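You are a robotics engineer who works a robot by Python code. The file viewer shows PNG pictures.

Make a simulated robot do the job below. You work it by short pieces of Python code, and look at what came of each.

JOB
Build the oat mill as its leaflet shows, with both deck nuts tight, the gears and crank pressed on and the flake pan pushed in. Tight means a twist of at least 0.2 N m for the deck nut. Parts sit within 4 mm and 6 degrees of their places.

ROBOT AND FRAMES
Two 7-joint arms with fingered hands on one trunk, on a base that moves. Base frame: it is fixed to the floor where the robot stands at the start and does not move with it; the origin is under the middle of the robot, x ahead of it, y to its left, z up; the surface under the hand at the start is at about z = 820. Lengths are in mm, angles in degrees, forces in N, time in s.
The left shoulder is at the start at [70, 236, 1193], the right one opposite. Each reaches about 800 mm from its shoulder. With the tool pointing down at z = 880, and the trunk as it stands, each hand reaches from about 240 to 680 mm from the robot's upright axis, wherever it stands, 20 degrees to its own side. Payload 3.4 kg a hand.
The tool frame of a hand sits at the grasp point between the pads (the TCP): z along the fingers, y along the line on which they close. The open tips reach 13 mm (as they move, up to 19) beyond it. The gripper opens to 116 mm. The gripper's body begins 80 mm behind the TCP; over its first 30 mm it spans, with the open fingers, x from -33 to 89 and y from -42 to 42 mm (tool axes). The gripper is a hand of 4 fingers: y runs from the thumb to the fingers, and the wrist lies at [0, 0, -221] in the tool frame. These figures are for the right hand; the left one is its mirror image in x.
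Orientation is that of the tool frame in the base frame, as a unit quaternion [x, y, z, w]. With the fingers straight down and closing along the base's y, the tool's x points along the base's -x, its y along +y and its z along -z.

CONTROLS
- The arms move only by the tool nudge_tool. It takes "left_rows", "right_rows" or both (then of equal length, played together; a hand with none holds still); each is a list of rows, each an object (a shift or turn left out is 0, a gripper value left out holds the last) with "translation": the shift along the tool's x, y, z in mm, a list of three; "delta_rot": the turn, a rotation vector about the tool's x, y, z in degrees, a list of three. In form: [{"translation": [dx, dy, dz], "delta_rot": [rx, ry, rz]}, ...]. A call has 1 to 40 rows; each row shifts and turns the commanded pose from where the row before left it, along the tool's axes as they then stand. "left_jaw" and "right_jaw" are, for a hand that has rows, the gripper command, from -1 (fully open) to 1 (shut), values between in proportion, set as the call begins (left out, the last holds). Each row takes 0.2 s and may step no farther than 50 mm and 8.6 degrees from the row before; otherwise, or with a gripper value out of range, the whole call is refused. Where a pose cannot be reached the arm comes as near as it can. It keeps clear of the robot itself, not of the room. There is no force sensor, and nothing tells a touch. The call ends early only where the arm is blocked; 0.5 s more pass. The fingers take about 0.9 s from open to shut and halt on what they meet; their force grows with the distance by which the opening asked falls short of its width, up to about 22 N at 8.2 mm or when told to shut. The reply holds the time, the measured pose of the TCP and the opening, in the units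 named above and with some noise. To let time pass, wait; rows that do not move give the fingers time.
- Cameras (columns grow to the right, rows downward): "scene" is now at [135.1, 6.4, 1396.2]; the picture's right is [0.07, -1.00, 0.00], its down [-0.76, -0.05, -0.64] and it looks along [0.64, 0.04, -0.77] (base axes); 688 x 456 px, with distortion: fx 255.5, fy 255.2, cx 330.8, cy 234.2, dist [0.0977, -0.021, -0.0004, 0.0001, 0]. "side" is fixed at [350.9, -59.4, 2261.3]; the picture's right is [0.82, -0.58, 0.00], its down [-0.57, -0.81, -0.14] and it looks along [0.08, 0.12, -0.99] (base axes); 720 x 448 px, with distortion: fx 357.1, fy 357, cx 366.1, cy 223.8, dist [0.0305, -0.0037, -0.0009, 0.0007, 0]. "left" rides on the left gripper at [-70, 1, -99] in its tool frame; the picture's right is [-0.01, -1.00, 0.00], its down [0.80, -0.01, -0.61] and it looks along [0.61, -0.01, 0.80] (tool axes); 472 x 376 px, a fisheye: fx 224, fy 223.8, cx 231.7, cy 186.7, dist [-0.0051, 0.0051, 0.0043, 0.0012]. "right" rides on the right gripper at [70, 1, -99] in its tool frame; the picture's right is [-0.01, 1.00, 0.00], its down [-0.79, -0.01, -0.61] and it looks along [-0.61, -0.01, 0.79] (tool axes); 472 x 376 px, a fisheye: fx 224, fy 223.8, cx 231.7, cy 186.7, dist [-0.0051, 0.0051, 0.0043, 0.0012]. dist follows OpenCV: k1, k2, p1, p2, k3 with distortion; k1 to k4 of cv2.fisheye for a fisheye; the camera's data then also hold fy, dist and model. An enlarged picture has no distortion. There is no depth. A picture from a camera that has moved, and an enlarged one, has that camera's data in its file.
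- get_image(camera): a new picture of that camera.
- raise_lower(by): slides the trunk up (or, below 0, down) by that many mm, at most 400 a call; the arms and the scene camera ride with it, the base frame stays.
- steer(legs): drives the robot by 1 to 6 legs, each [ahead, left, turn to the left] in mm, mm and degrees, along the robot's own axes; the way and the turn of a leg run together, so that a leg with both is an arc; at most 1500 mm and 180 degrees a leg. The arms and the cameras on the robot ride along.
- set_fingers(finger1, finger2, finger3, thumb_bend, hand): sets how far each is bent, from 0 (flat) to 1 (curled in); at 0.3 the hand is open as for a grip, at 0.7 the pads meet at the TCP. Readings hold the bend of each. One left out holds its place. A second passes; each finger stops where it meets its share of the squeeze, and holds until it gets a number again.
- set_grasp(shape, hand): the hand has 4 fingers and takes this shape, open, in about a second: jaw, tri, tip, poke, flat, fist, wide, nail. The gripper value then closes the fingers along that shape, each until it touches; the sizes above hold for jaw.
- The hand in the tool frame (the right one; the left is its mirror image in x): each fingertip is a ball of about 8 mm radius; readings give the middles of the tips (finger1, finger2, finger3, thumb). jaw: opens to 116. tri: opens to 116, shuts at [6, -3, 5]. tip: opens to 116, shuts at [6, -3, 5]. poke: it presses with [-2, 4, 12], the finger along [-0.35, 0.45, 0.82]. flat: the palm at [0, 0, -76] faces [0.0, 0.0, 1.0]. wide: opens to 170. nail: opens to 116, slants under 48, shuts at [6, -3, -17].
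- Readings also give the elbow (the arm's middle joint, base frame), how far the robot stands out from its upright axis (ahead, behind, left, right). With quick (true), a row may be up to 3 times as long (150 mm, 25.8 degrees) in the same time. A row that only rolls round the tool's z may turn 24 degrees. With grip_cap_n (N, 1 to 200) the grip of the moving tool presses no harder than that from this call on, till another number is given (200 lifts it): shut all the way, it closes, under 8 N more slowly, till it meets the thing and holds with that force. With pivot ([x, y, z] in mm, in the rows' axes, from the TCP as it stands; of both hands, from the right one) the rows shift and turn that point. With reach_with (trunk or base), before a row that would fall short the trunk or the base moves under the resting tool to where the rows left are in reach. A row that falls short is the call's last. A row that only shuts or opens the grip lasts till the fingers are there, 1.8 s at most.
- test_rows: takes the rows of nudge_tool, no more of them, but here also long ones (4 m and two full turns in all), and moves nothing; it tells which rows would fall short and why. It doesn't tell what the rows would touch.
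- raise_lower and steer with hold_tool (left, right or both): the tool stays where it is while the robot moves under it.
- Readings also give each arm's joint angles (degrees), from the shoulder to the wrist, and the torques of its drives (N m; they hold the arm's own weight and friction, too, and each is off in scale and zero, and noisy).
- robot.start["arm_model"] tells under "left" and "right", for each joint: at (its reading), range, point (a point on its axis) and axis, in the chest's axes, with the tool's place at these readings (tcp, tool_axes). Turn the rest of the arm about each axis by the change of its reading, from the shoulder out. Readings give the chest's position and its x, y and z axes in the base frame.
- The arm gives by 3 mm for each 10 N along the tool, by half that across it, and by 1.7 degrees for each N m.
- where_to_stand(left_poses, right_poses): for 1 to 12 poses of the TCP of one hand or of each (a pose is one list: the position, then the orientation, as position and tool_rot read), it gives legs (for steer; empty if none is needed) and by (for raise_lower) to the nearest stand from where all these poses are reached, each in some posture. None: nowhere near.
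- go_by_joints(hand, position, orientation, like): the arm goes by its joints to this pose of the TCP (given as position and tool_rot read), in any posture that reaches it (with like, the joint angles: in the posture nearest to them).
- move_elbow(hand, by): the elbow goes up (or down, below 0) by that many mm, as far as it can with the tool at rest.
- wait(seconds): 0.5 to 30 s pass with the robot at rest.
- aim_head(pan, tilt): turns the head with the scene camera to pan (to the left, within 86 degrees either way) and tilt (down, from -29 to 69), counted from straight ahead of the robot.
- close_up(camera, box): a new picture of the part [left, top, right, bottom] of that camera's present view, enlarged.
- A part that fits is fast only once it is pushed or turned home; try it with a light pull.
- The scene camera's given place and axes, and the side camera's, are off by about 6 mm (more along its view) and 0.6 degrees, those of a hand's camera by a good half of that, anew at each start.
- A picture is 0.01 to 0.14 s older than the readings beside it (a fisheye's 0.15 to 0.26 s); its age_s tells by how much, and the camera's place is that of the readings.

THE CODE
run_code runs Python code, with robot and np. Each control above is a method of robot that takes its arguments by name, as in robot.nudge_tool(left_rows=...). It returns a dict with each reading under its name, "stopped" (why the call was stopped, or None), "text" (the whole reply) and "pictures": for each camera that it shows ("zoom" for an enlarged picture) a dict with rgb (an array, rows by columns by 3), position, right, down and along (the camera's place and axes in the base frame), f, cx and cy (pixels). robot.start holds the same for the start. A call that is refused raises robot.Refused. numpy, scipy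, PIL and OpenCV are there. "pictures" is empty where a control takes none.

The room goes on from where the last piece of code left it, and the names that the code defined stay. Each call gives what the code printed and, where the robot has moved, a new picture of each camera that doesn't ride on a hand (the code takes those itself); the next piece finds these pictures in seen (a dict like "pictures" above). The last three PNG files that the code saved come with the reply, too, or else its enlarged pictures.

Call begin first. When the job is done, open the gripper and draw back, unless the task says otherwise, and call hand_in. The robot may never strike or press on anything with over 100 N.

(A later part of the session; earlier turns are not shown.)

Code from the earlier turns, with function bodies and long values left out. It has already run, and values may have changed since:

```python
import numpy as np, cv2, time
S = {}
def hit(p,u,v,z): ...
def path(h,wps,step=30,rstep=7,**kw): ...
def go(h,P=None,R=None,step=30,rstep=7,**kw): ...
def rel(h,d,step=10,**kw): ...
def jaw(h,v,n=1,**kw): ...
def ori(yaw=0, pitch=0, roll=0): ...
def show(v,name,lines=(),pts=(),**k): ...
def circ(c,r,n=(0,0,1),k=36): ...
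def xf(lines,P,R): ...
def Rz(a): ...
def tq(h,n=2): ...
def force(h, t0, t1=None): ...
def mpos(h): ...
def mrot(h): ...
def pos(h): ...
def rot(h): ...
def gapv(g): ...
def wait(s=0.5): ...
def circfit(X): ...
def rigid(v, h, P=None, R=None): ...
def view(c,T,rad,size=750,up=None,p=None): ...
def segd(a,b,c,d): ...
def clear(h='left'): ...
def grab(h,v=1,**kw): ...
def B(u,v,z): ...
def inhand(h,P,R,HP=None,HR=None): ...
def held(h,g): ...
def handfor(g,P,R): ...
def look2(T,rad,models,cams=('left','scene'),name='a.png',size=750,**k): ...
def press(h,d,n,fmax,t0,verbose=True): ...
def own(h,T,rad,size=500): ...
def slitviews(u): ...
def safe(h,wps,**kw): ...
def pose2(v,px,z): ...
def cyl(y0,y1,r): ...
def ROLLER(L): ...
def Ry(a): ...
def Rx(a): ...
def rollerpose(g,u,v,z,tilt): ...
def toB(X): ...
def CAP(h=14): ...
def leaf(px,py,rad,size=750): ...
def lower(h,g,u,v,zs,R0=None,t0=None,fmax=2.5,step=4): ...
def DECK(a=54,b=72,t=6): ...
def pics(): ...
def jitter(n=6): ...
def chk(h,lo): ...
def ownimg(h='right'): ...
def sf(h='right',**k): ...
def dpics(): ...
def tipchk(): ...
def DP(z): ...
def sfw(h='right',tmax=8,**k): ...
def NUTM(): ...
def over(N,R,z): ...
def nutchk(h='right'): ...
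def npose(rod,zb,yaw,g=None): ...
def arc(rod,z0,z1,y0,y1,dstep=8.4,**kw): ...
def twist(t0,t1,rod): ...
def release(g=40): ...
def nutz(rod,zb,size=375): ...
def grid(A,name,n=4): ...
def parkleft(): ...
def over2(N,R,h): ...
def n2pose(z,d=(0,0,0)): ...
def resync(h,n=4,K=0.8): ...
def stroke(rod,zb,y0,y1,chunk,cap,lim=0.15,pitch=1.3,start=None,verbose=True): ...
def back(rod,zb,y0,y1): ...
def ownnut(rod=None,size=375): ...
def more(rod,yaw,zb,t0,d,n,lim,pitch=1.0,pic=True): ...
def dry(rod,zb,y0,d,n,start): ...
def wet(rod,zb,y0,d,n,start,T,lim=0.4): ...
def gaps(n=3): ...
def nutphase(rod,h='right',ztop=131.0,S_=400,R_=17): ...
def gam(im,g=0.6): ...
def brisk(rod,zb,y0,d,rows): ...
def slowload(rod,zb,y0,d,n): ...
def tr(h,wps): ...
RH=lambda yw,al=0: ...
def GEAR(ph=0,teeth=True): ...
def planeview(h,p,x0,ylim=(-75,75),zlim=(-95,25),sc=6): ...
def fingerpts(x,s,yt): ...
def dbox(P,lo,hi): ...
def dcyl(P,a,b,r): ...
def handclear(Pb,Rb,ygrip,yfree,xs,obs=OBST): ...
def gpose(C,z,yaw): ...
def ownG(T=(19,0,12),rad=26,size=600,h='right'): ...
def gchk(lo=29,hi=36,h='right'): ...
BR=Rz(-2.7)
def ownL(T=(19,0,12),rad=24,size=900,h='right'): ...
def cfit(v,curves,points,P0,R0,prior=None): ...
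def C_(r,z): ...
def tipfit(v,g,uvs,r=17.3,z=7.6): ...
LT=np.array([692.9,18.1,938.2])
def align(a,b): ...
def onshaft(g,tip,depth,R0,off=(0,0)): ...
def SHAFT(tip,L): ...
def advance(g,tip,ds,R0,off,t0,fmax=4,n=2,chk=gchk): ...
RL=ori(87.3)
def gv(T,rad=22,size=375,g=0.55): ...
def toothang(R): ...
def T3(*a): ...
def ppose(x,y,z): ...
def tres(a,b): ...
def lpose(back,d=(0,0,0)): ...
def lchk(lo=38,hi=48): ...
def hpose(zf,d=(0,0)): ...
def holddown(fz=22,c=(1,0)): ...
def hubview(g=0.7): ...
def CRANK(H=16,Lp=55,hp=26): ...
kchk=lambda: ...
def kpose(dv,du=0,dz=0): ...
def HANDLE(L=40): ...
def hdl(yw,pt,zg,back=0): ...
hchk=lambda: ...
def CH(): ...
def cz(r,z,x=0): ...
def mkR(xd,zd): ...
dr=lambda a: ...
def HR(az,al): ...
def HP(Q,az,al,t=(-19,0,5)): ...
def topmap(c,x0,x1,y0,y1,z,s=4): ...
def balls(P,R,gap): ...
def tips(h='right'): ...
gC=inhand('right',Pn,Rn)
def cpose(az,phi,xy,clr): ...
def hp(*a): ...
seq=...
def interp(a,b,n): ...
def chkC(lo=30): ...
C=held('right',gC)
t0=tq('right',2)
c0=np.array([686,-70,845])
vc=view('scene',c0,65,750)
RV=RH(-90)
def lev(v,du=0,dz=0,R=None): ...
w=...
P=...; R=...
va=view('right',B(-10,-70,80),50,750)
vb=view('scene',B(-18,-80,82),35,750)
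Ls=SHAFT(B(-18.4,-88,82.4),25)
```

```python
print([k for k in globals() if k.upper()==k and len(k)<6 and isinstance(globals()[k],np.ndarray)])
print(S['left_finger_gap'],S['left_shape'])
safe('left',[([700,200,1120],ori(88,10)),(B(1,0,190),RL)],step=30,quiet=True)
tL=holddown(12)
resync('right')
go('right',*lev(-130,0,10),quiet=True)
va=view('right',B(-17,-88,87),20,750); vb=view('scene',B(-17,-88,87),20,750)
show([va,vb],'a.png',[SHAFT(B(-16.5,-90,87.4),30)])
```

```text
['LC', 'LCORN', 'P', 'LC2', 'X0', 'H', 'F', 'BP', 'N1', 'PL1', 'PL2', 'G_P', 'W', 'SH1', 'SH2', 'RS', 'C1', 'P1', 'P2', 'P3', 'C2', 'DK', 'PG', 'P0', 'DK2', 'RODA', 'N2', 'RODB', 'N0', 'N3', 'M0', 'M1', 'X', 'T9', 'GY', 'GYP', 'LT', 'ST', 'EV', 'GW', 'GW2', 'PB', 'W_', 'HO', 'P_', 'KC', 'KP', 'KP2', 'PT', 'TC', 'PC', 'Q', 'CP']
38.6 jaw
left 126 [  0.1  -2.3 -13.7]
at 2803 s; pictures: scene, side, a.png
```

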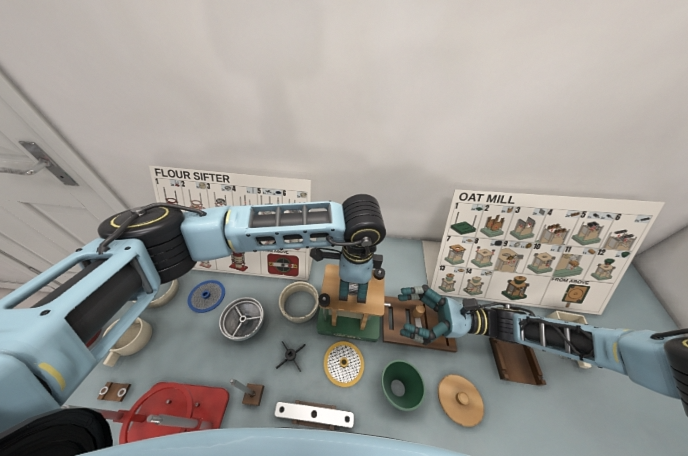

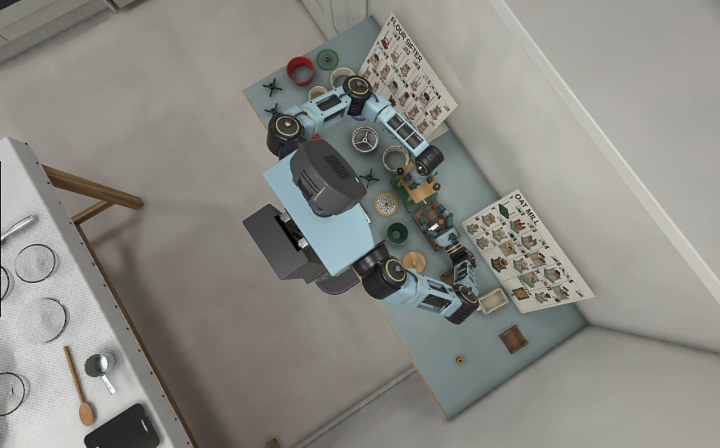

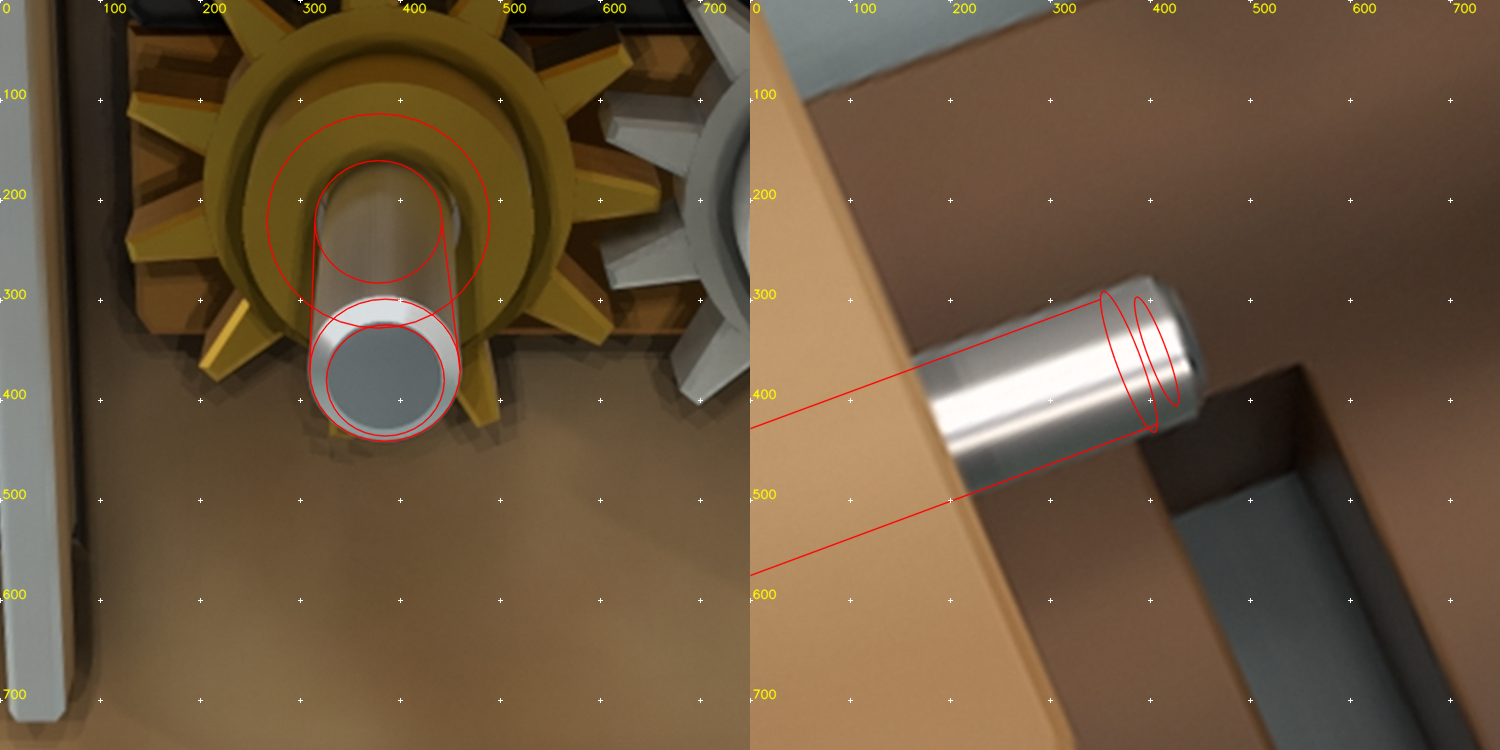

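```python
LT2=T3((va,385,376),(vb,440,343)); print(toB(LT2),toB(LT))
w=[lev(-150,0,35,BR*Rx(75)*ori(-70)),([680,-110,985],BR*Rx(45)*ori(-35)),([685,-71,935],ori(0,0))]
safe('right',w,step=35,rstep=8)
jaw('right',gapv(44),quiet=True)
resync('right')
go('right',[685,-71,900],ori(0,0),step=15,quiet=True)
c0=np.array([685,-71,855])
va=view('right',c0,52,750); vb=view('side',c0,52,750)
show([va,vb],'a.png',[xf(CH(),np.array([657,-72,837]),Rz(3))])
```

```text
[-16.8 -91.7  88.1] [-15.  -92.7  88.2]
right p=[684.9 -72.5 936.8] meas-p=[-0.  -0.2  0.2] ypr=[-0.   0.  -0.2] dR=[-0.  0.  0.] gap=69.9 j=[90, 56, -121, 120, -108, 63, 158] elbow=[559, -311, 1302]
at 2812 s; pictures: scene, side, a.png
```

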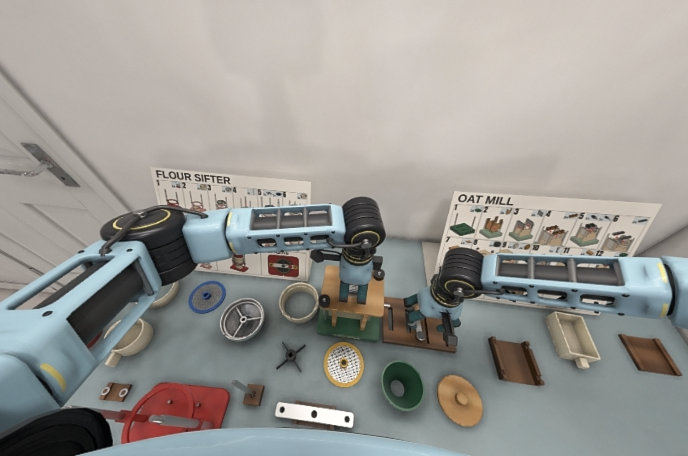

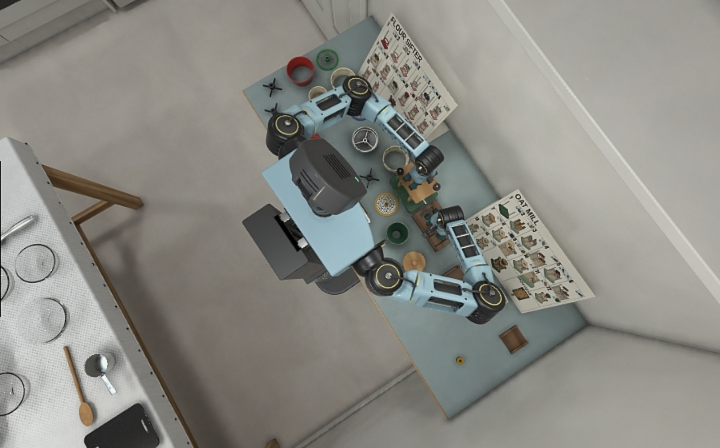

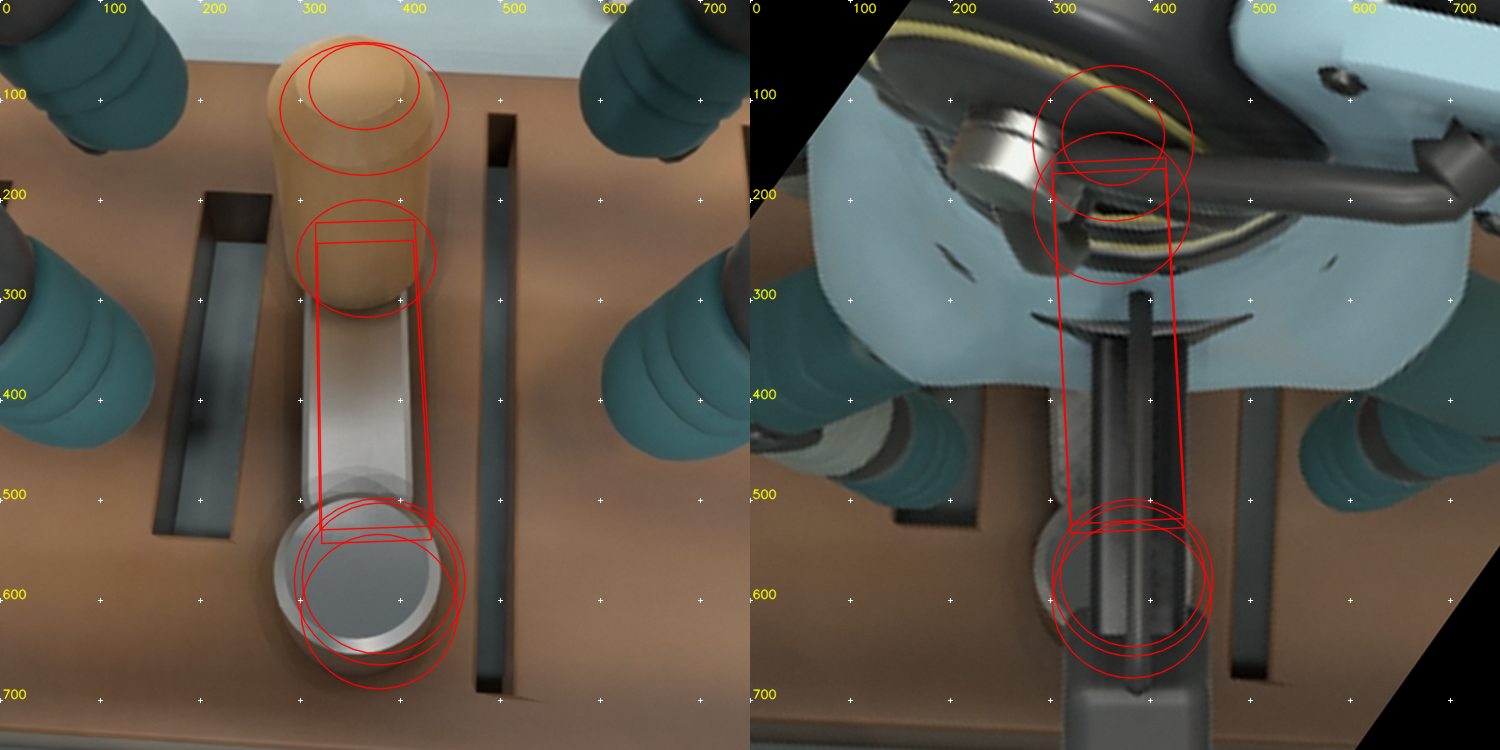

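```python
hb=hit(va,357,568,853); ht=hit(va,350,78,883.3); print(hb,ht,np.linalg.norm((hb-ht)[:2]))
ang=np.degrees(np.arctan2(*(ht-hb)[[1,0]])); mid=(hb+ht)/2; print(ang,mid)
RG=ori(ang,0)
print(tr('right',[([mid[0],mid[1],852],RG)]))
go('right',[mid[0],mid[1],868],RG,step=12,quiet=True); resync('right'); go('right',[mid[0],mid[1],866],RG,step=12,quiet=True)
va=view('right',[mid[0],mid[1],860],62,900); vb=view('scene',[mid[0],mid[1],850],52,600)
PC=np.array([hb[0],hb[1],837]); RC=Rz(ang)
show([va],'a.png',[xf(CH(),PC,RC)]); show([vb],'b.png',[xf(CH(),PC,RC)]); print(mpos('right'),S['right_fingertips'])
```

```text
[658.  -69.1 853. ] [713.1 -67.4 883.3] 55.15857166207746
1.823074627473394 [685.5 -68.2 868.1]
every row is in reach
[685.9 -67.8 865.5] [[18.8, 30.1, 4.9], [-19.2, 30.4, 5.3], [-19.0, -29.6, 4.3], [18.9, -30.4, 5.2]]
at 2816 s; pictures: scene, side, a.png, b.png
```

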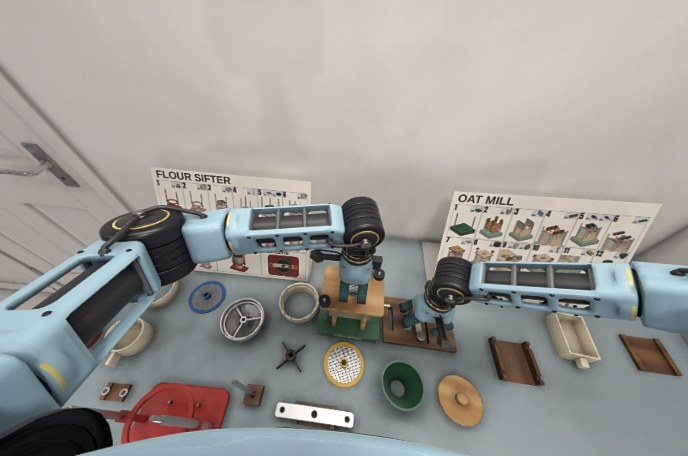

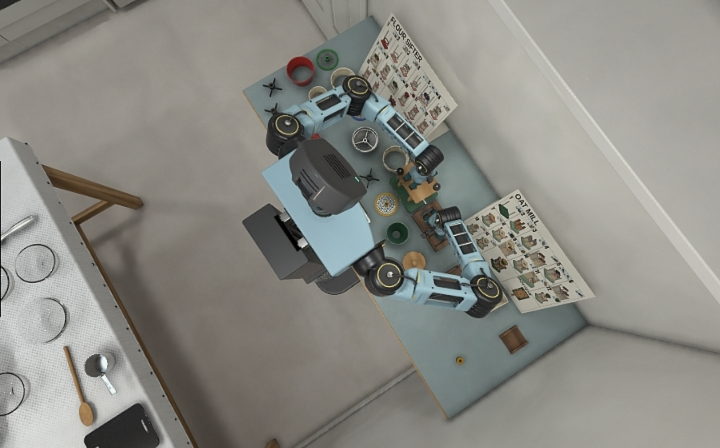

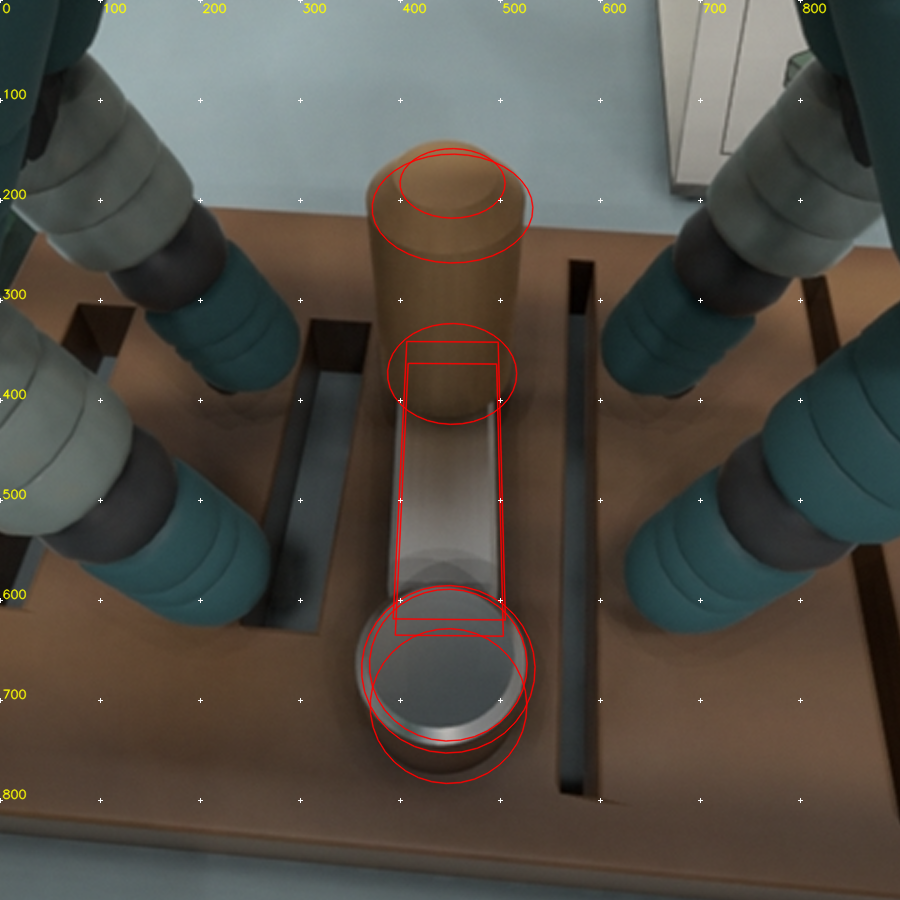

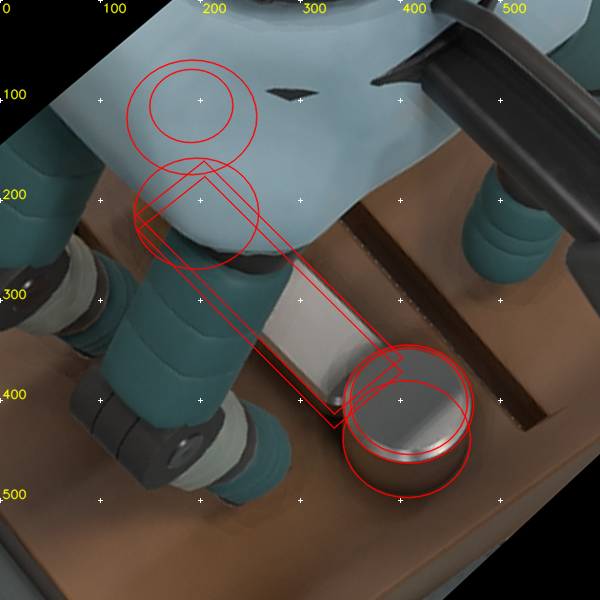

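```python
hb=hit(va,442,658,853); ht=hit(va,446,176,883.3); print(hb,ht)
ang=np.degrees(np.arctan2(*(ht-hb)[[1,0]])); mid=(hb+ht)/2; RG=ori(ang,0); print(ang,mid)
jaw('right',gapv(32),quiet=True)
go('right',[mid[0],mid[1],857],RG,step=6,quiet=True,touch=True); t0=tq('right',3)
for z in (854,852.5,851.5,850.5):
    go('right',[mid[0],mid[1],z],RG,step=3,quiet=True,touch=True); F,tw=force('right',t0,tq('right',1)); print(z,F,mpos('right')-pos('right'))
    if F[2]<-2.5: break
va=view('right',[mid[0],mid[1],852],55,900)
PC=np.array([hb[0],hb[1],837]); RC=Rz(ang)
def sph(v,c,r): return circ(c,r,(np.array(c)-v['position'])/np.linalg.norm(np.array(c)-v['position']))
BL=[sph(va,mpos('right')+mrot('right').apply(t),8) for t in S['right_fingertips']]
show([va],'a.png',[xf(CH(),PC,RC),BL])
```

```text
[658.3 -68.4 853. ] [714.1 -66.5 883.3]
1.904371426210404 [686.2 -67.4 868.1]
854 [-0.1 -0.  -0.3] [1.7 0.6 0.1]
852.5 [-0.3 -0.3  0.6] [1.1 0.1 0.2]
851.5 [-0.3 -0.3  0.2] [0.8 0.5 0. ]
850.5 [ 0.  -0.  -1.6] [ 1.5 -1.2  0.2]
at 2825 s; pictures: scene, side, a.png
```

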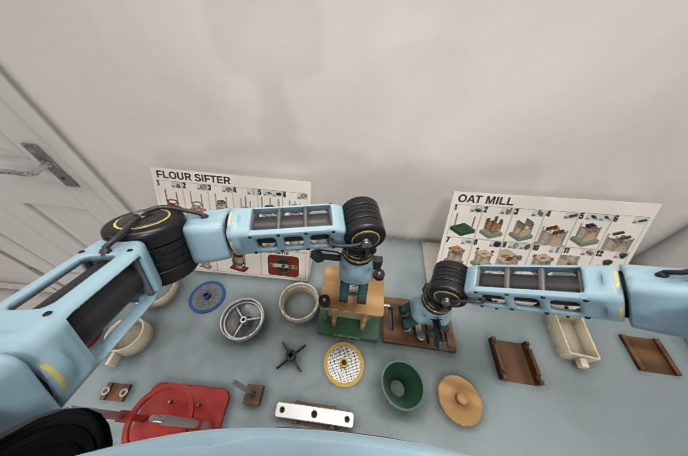

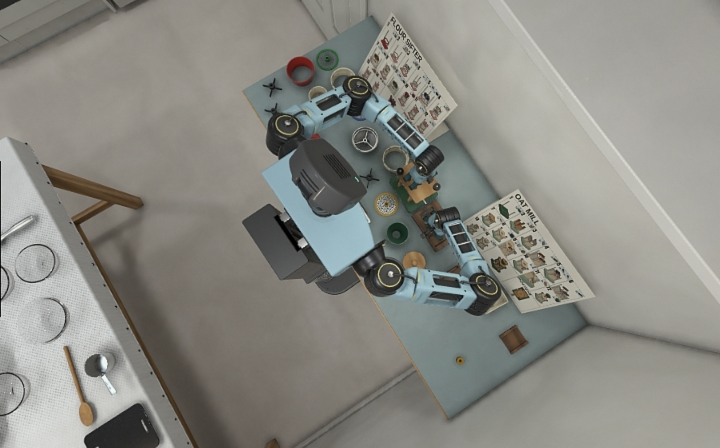

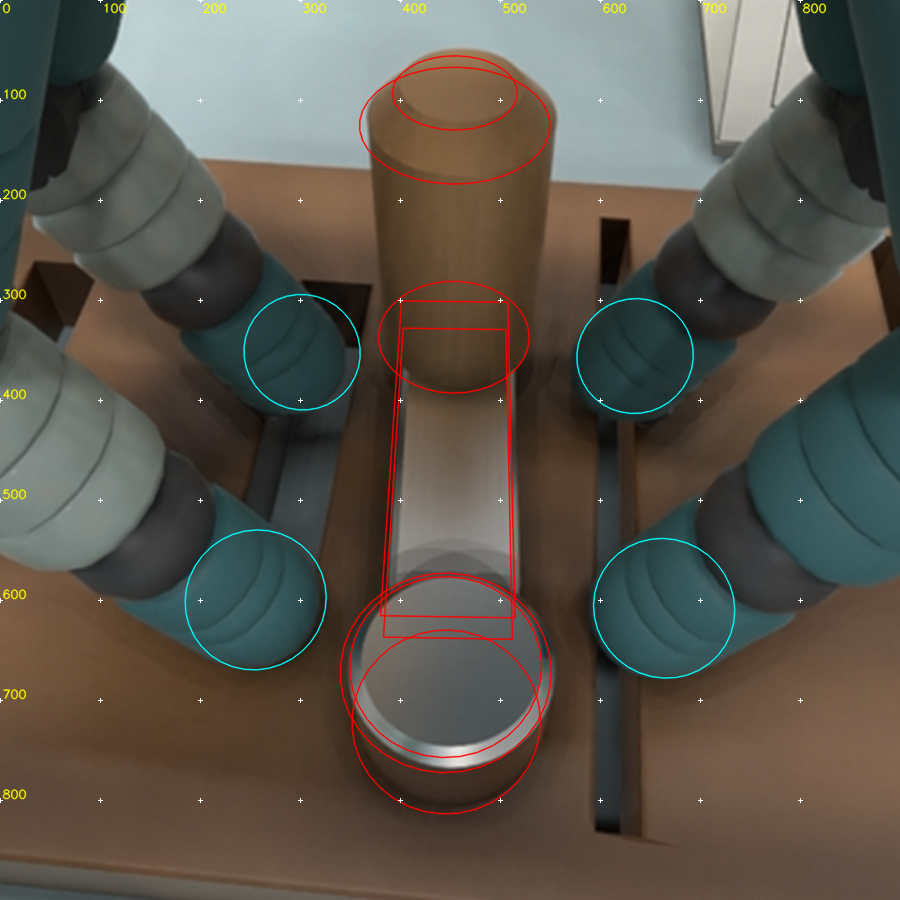

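```python
hb=hit(va,452,660,853.3); ht=hit(va,460,84,883.6)
print(mrot('right').inv().apply(hb-mpos('right')),mrot('right').inv().apply(ht-mpos('right')))
rel('right',[-1.3,0.4,0.3],touch=True,quiet=True); wait(.5)
va=view('right',[mid[0],mid[1],852],55,900)
Pg,Rg=mpos('right'),mrot('right')
grab('right',grip_cap_n=10); print(tips())
vb=view('right',[mid[0],mid[1],852],55,900)
rel('right',[0,0,8],step=4,touch=True,quiet=True); wait(.5); print(tips())
vc=view('right',[mid[0],mid[1],860],55,900)
show([vb,vc],'a.png')
```

```text
[29.3  0.5 -2.5] [-26.5   0.6 -33. ]
gap 0.0 [[19.1, 16.3, 8.3], [-19.0, 16.6, 8.9], [-19.0, -16.6, 8.7], [18.0, -11.0, 6.9]] meas-p [ 1.  -0.6  3.1]
(np.float64(27.3), np.float64(33.2), np.float64(2.7), np.float64(0.0))
(np.float64(25.4), np.float64(32.7), np.float64(2.7), np.float64(-0.8))
at 2830 s; pictures: scene, side, a.png
```

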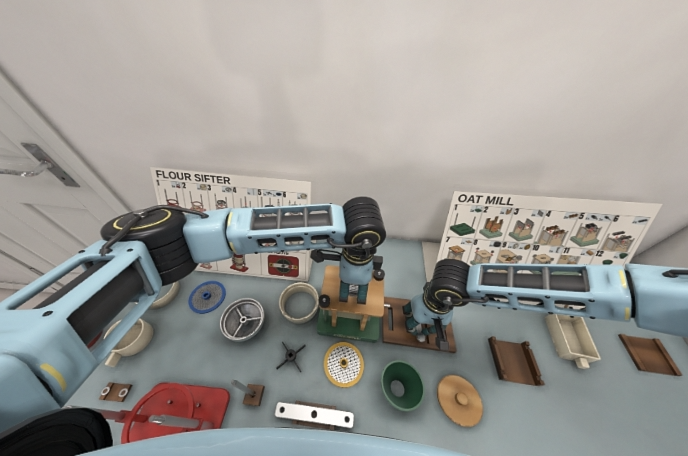

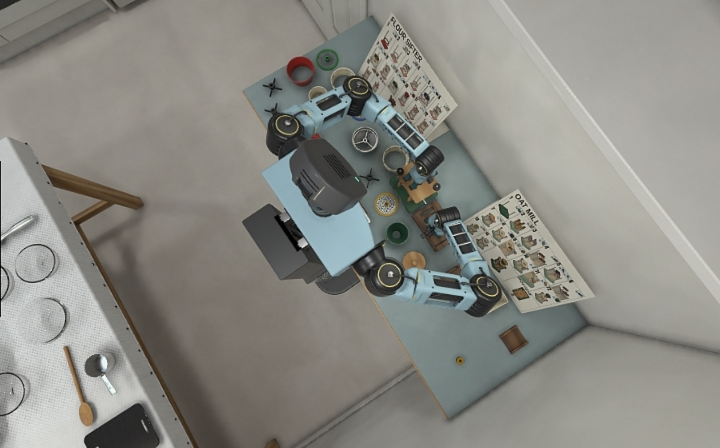

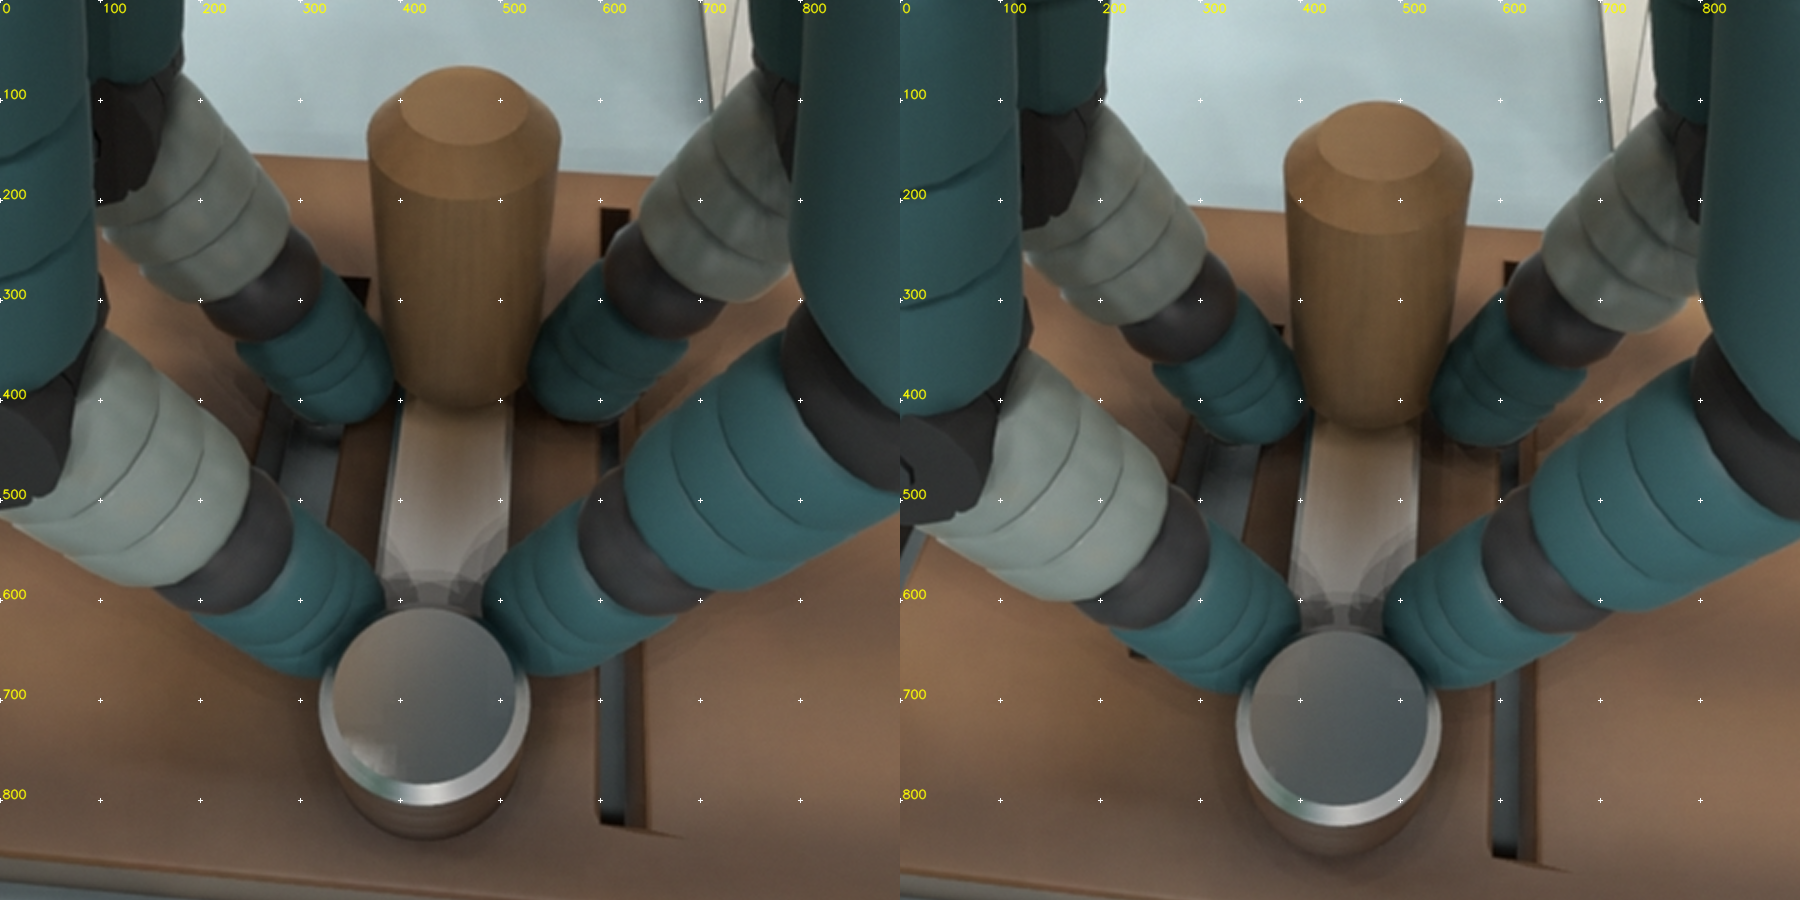

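```python
rel('right',[0,0,-6.5],step=4,touch=True,quiet=True); print(tips())
jaw('right',gapv(32),touch=True,quiet=True); wait(1.0)
resync('right')
va=view('right',[mid[0],mid[1],852],55,900); print(pos('right'),mpos('right'),S['right_fingertips'])
show([va],'a.png',[xf(CH(),PC,RC)])
```

```text
(np.float64(24.2), np.float64(32.2), np.float64(2.1), np.float64(-0.5))
[686.3 -66.9 850.7] [686.6 -66.9 850.3] [[19.1, 23.9, 5.2], [-19.3, 24.4, 5.4], [-19.5, -23.6, 5.0], [19.0, -24.0, 4.6]]
at 2836 s; pictures: scene, side, a.png
```

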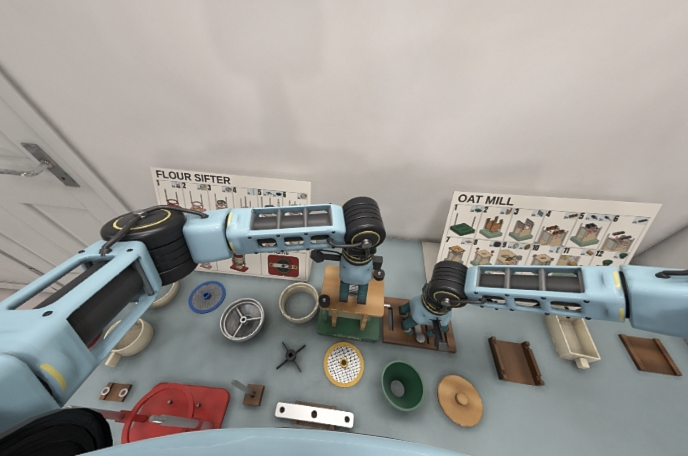

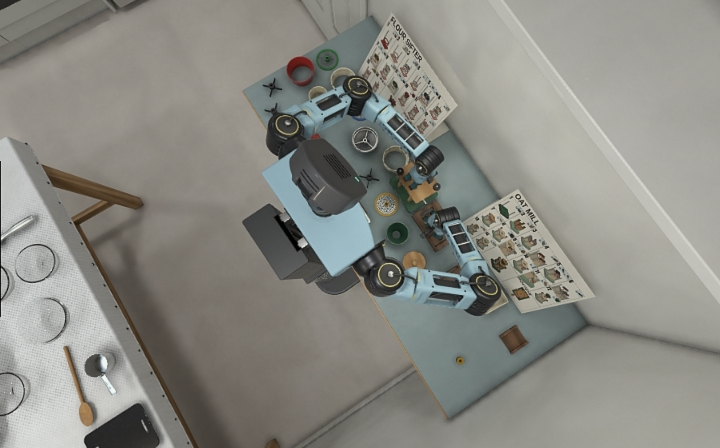

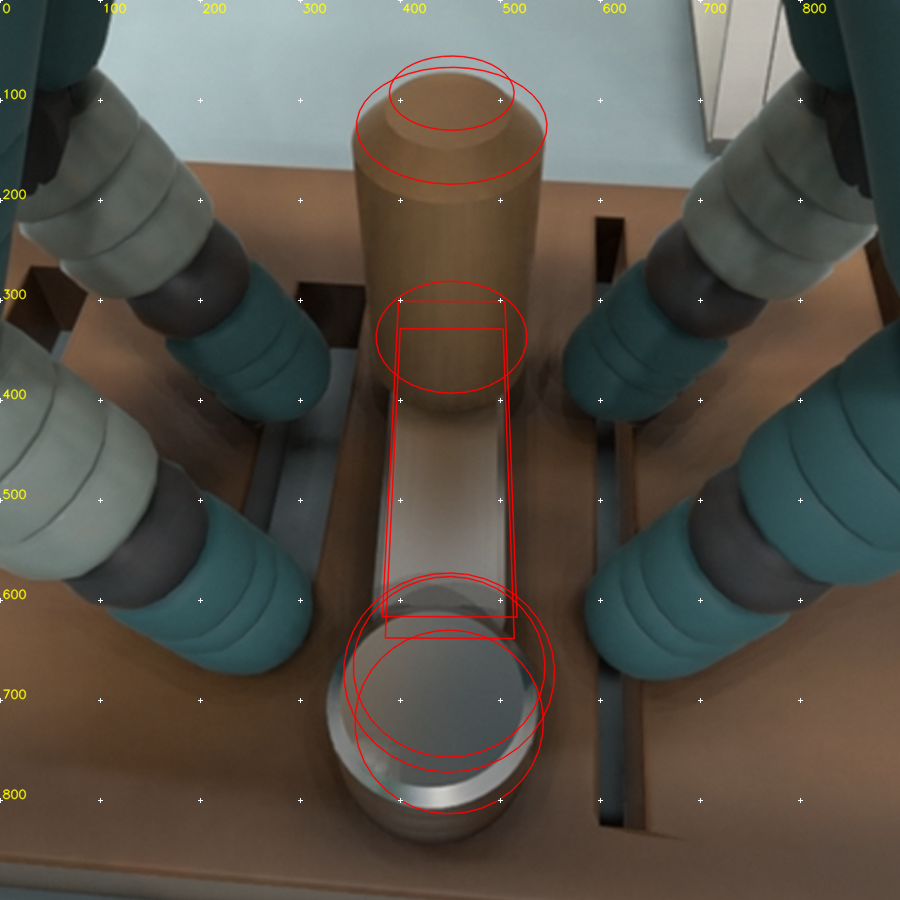

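```python
hb=hit(va,433,698,853); ht=hit(va,448,108,883.3)
th=mrot('right').inv().apply(hb-mpos('right')); tt=mrot('right').inv().apply(ht-mpos('right')); print(th,tt)
dx=(th[0]+tt[0])/2+1.3; dy=(th[1]+tt[1])/2; dang=np.degrees(np.arctan2(th[1]-tt[1],th[0]-tt[0])); print(dx,dy,dang)
go('right',pos('right')+rot('right').apply([dx,dy,0])+[0,0,1.2],rot('right')*Rz(dang),step=3,touch=True,quiet=True); wait(.6)
va=view('right',[mid[0],mid[1],852],55,900); Pg,Rg=mpos('right'),mrot('right')
gC=(np.array([26.2,0,Pg[2]-837]),mkR([-1,0,0],[0,0,-1]))
show([va],'a.png',[xf(CH(),Pg+Rg.apply(gC[0]),Rg*gC[1])]); print(gC[0])
```

```text
[32.3  1.1 -2.6] [-23.4  -0.2 -33.1]
5.747906401940056 0.4140128561525014 1.3556627357921338
[26.2  0.  15.7]
at 2837 s; pictures: scene, side, a.png
```

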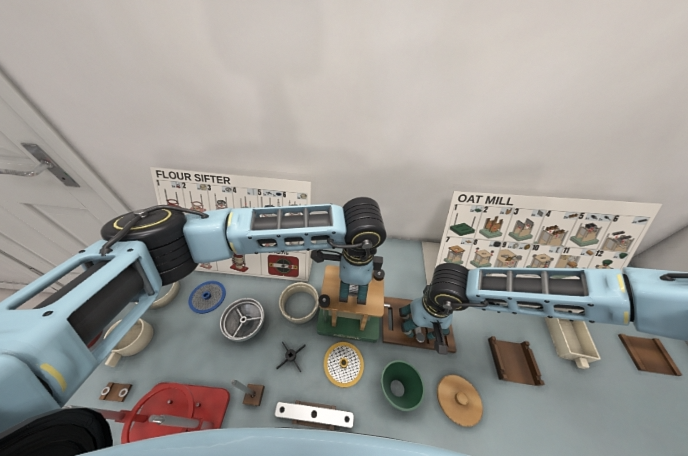

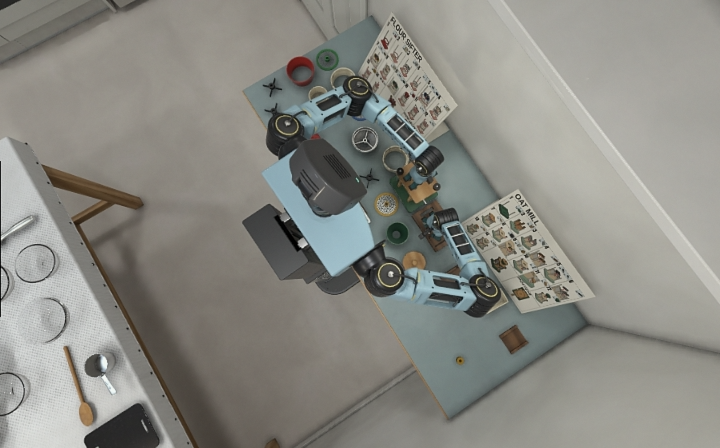

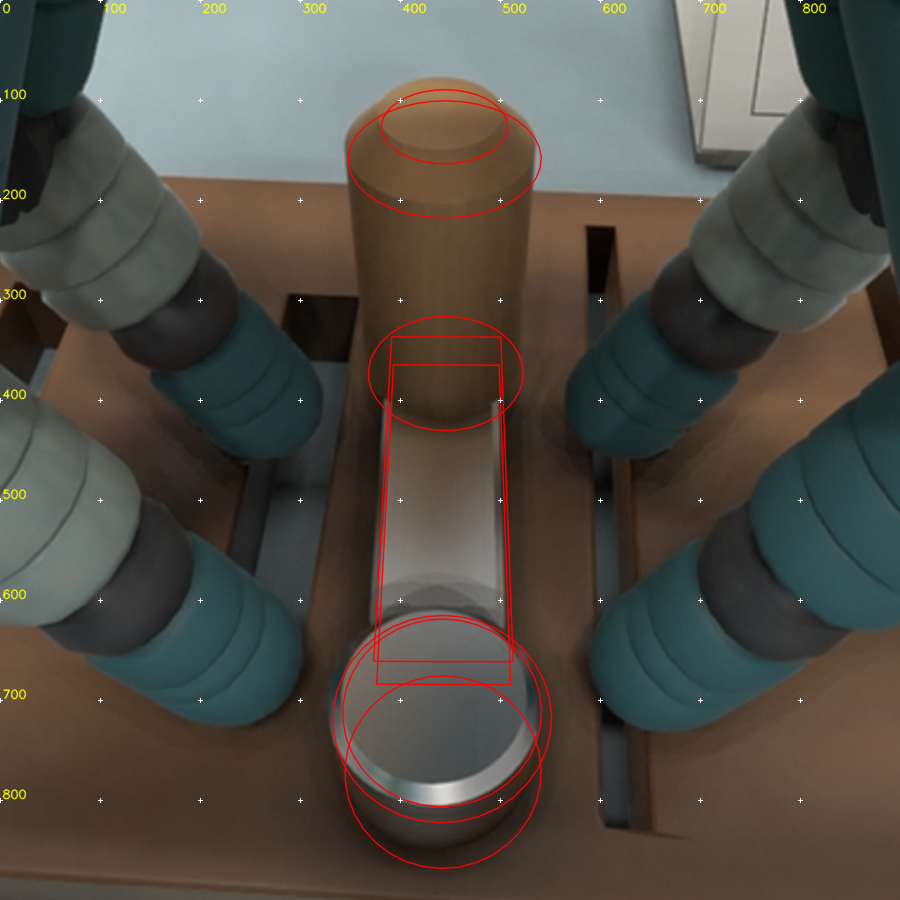

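```python
go('right',pos('right')+rot('right').apply([-0.8,0.4,0.8]),rot('right'),step=3,touch=True,quiet=True); wait(.5)
grab('right',grip_cap_n=7); wait(.5); print(tips())
rel('right',[0,0,8],step=4,touch=True,quiet=True); print(tips())
vb=ownG((0,0,0),55,900)
for i in range(3): wait(1.5); print(tips(),S['right_fingertips'])
vc=ownG((0,0,0),55,900)
gC=(np.array([25.5,0,15]),mkR([-1,0,0],[0,0,-1]))
show([vb,vc],'a.png',[xf(CH(),*held('right',gC))])
```

```text
gap 2.2 [[19.3, 20.2, 5.4], [-18.8, 15.3, 6.8], [-19.2, -12.6, 5.9], [18.4, -10.6, 6.4]] meas-p [-1.2  0.4  3.3]
(np.float64(31.7), np.float64(27.9), np.float64(5.8), np.float64(1.4))
(np.float64(30.5), np.float64(27.9), np.float64(6.1), np.float64(1.4))
(np.float64(30.5), np.float64(27.7), np.float64(6.1), np.float64(0.2)) [[19.0, 21.3, 6.4], [-19.1, 14.0, 7.9], [-18.4, -13.7, 6.0], [17.1, -9.2, 6.0]]
(np.float64(29.5), np.float64(27.7), np.float64(6.6), np.float64(0.2)) [[19.0, 21.3, 6.4], [-19.1, 14.0, 7.9], [-18.4, -13.7, 6.0], [16.6, -8.2, 5.3]]
(np.float64(29.5), np.float64(29.3), np.float64(6.6), np.float64(-0.7)) [[19.0, 21.3, 6.4], [-19.1, 14.0, 7.9], [-18.7, -15.3, 6.8], [16.6, -8.2, 5.3]]
at 2847 s; pictures: scene, side, a.png
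```

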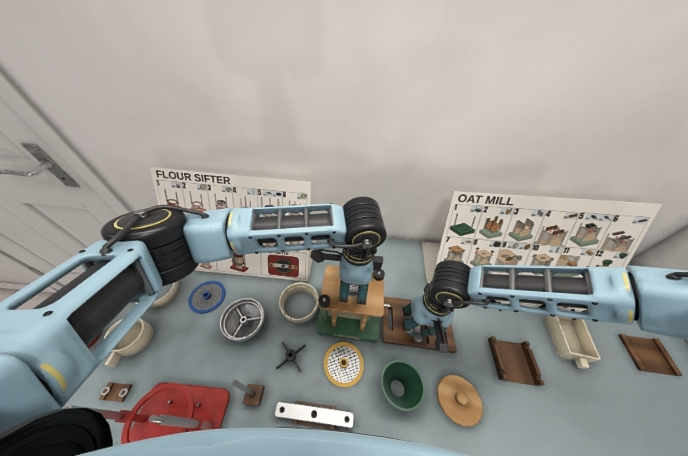

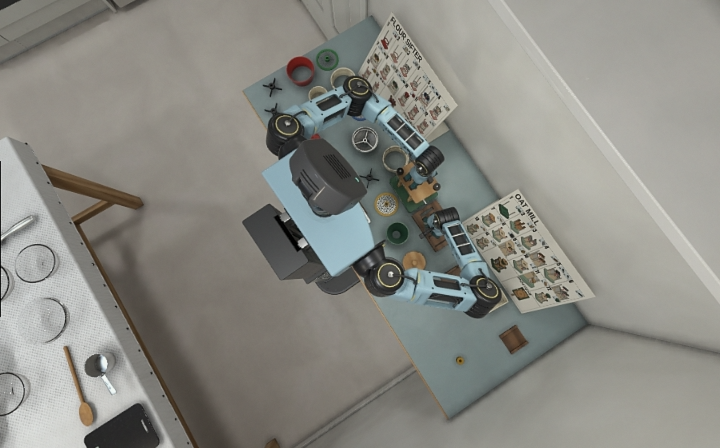

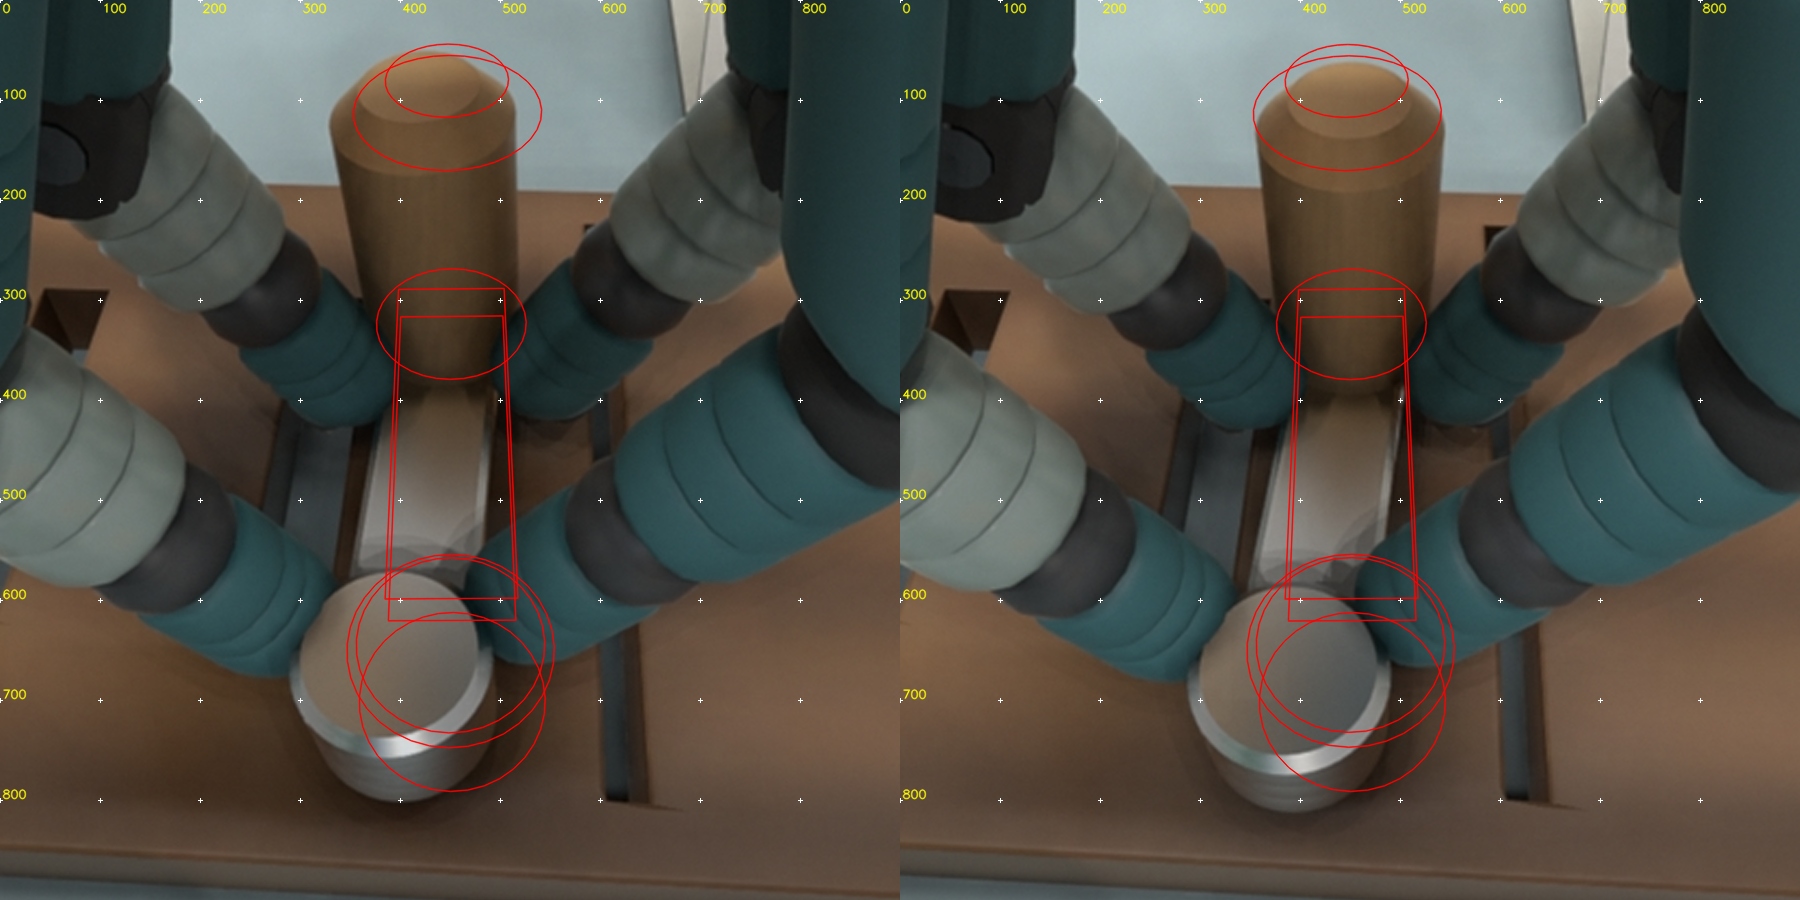

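```python
rel('right',[0,0,-6.5],step=4,touch=True,quiet=True); print(tips())
jaw('right',gapv(34),touch=True,quiet=True,grip_cap_n=200); wait(1.0)
rel('right',[0,0,1.0],touch=True,quiet=True)
resync('right')
va=view('right',[mid[0],mid[1],852],55,900); print(pos('right'),mpos('right'),S['right_fingertips'])
show([va],'a.png')
```

```text
(np.float64(22.7), np.float64(31.9), np.float64(2.8), np.float64(1.5))
[680.7 -66.3 854.3] [680.5 -66.2 854.5] [[18.6, 24.2, 4.7], [-19.4, 25.8, 4.7], [-18.8, -25.5, 4.5], [19.2, -24.9, 5.4]]
at 2853 s; pictures: scene, side, a.png
```

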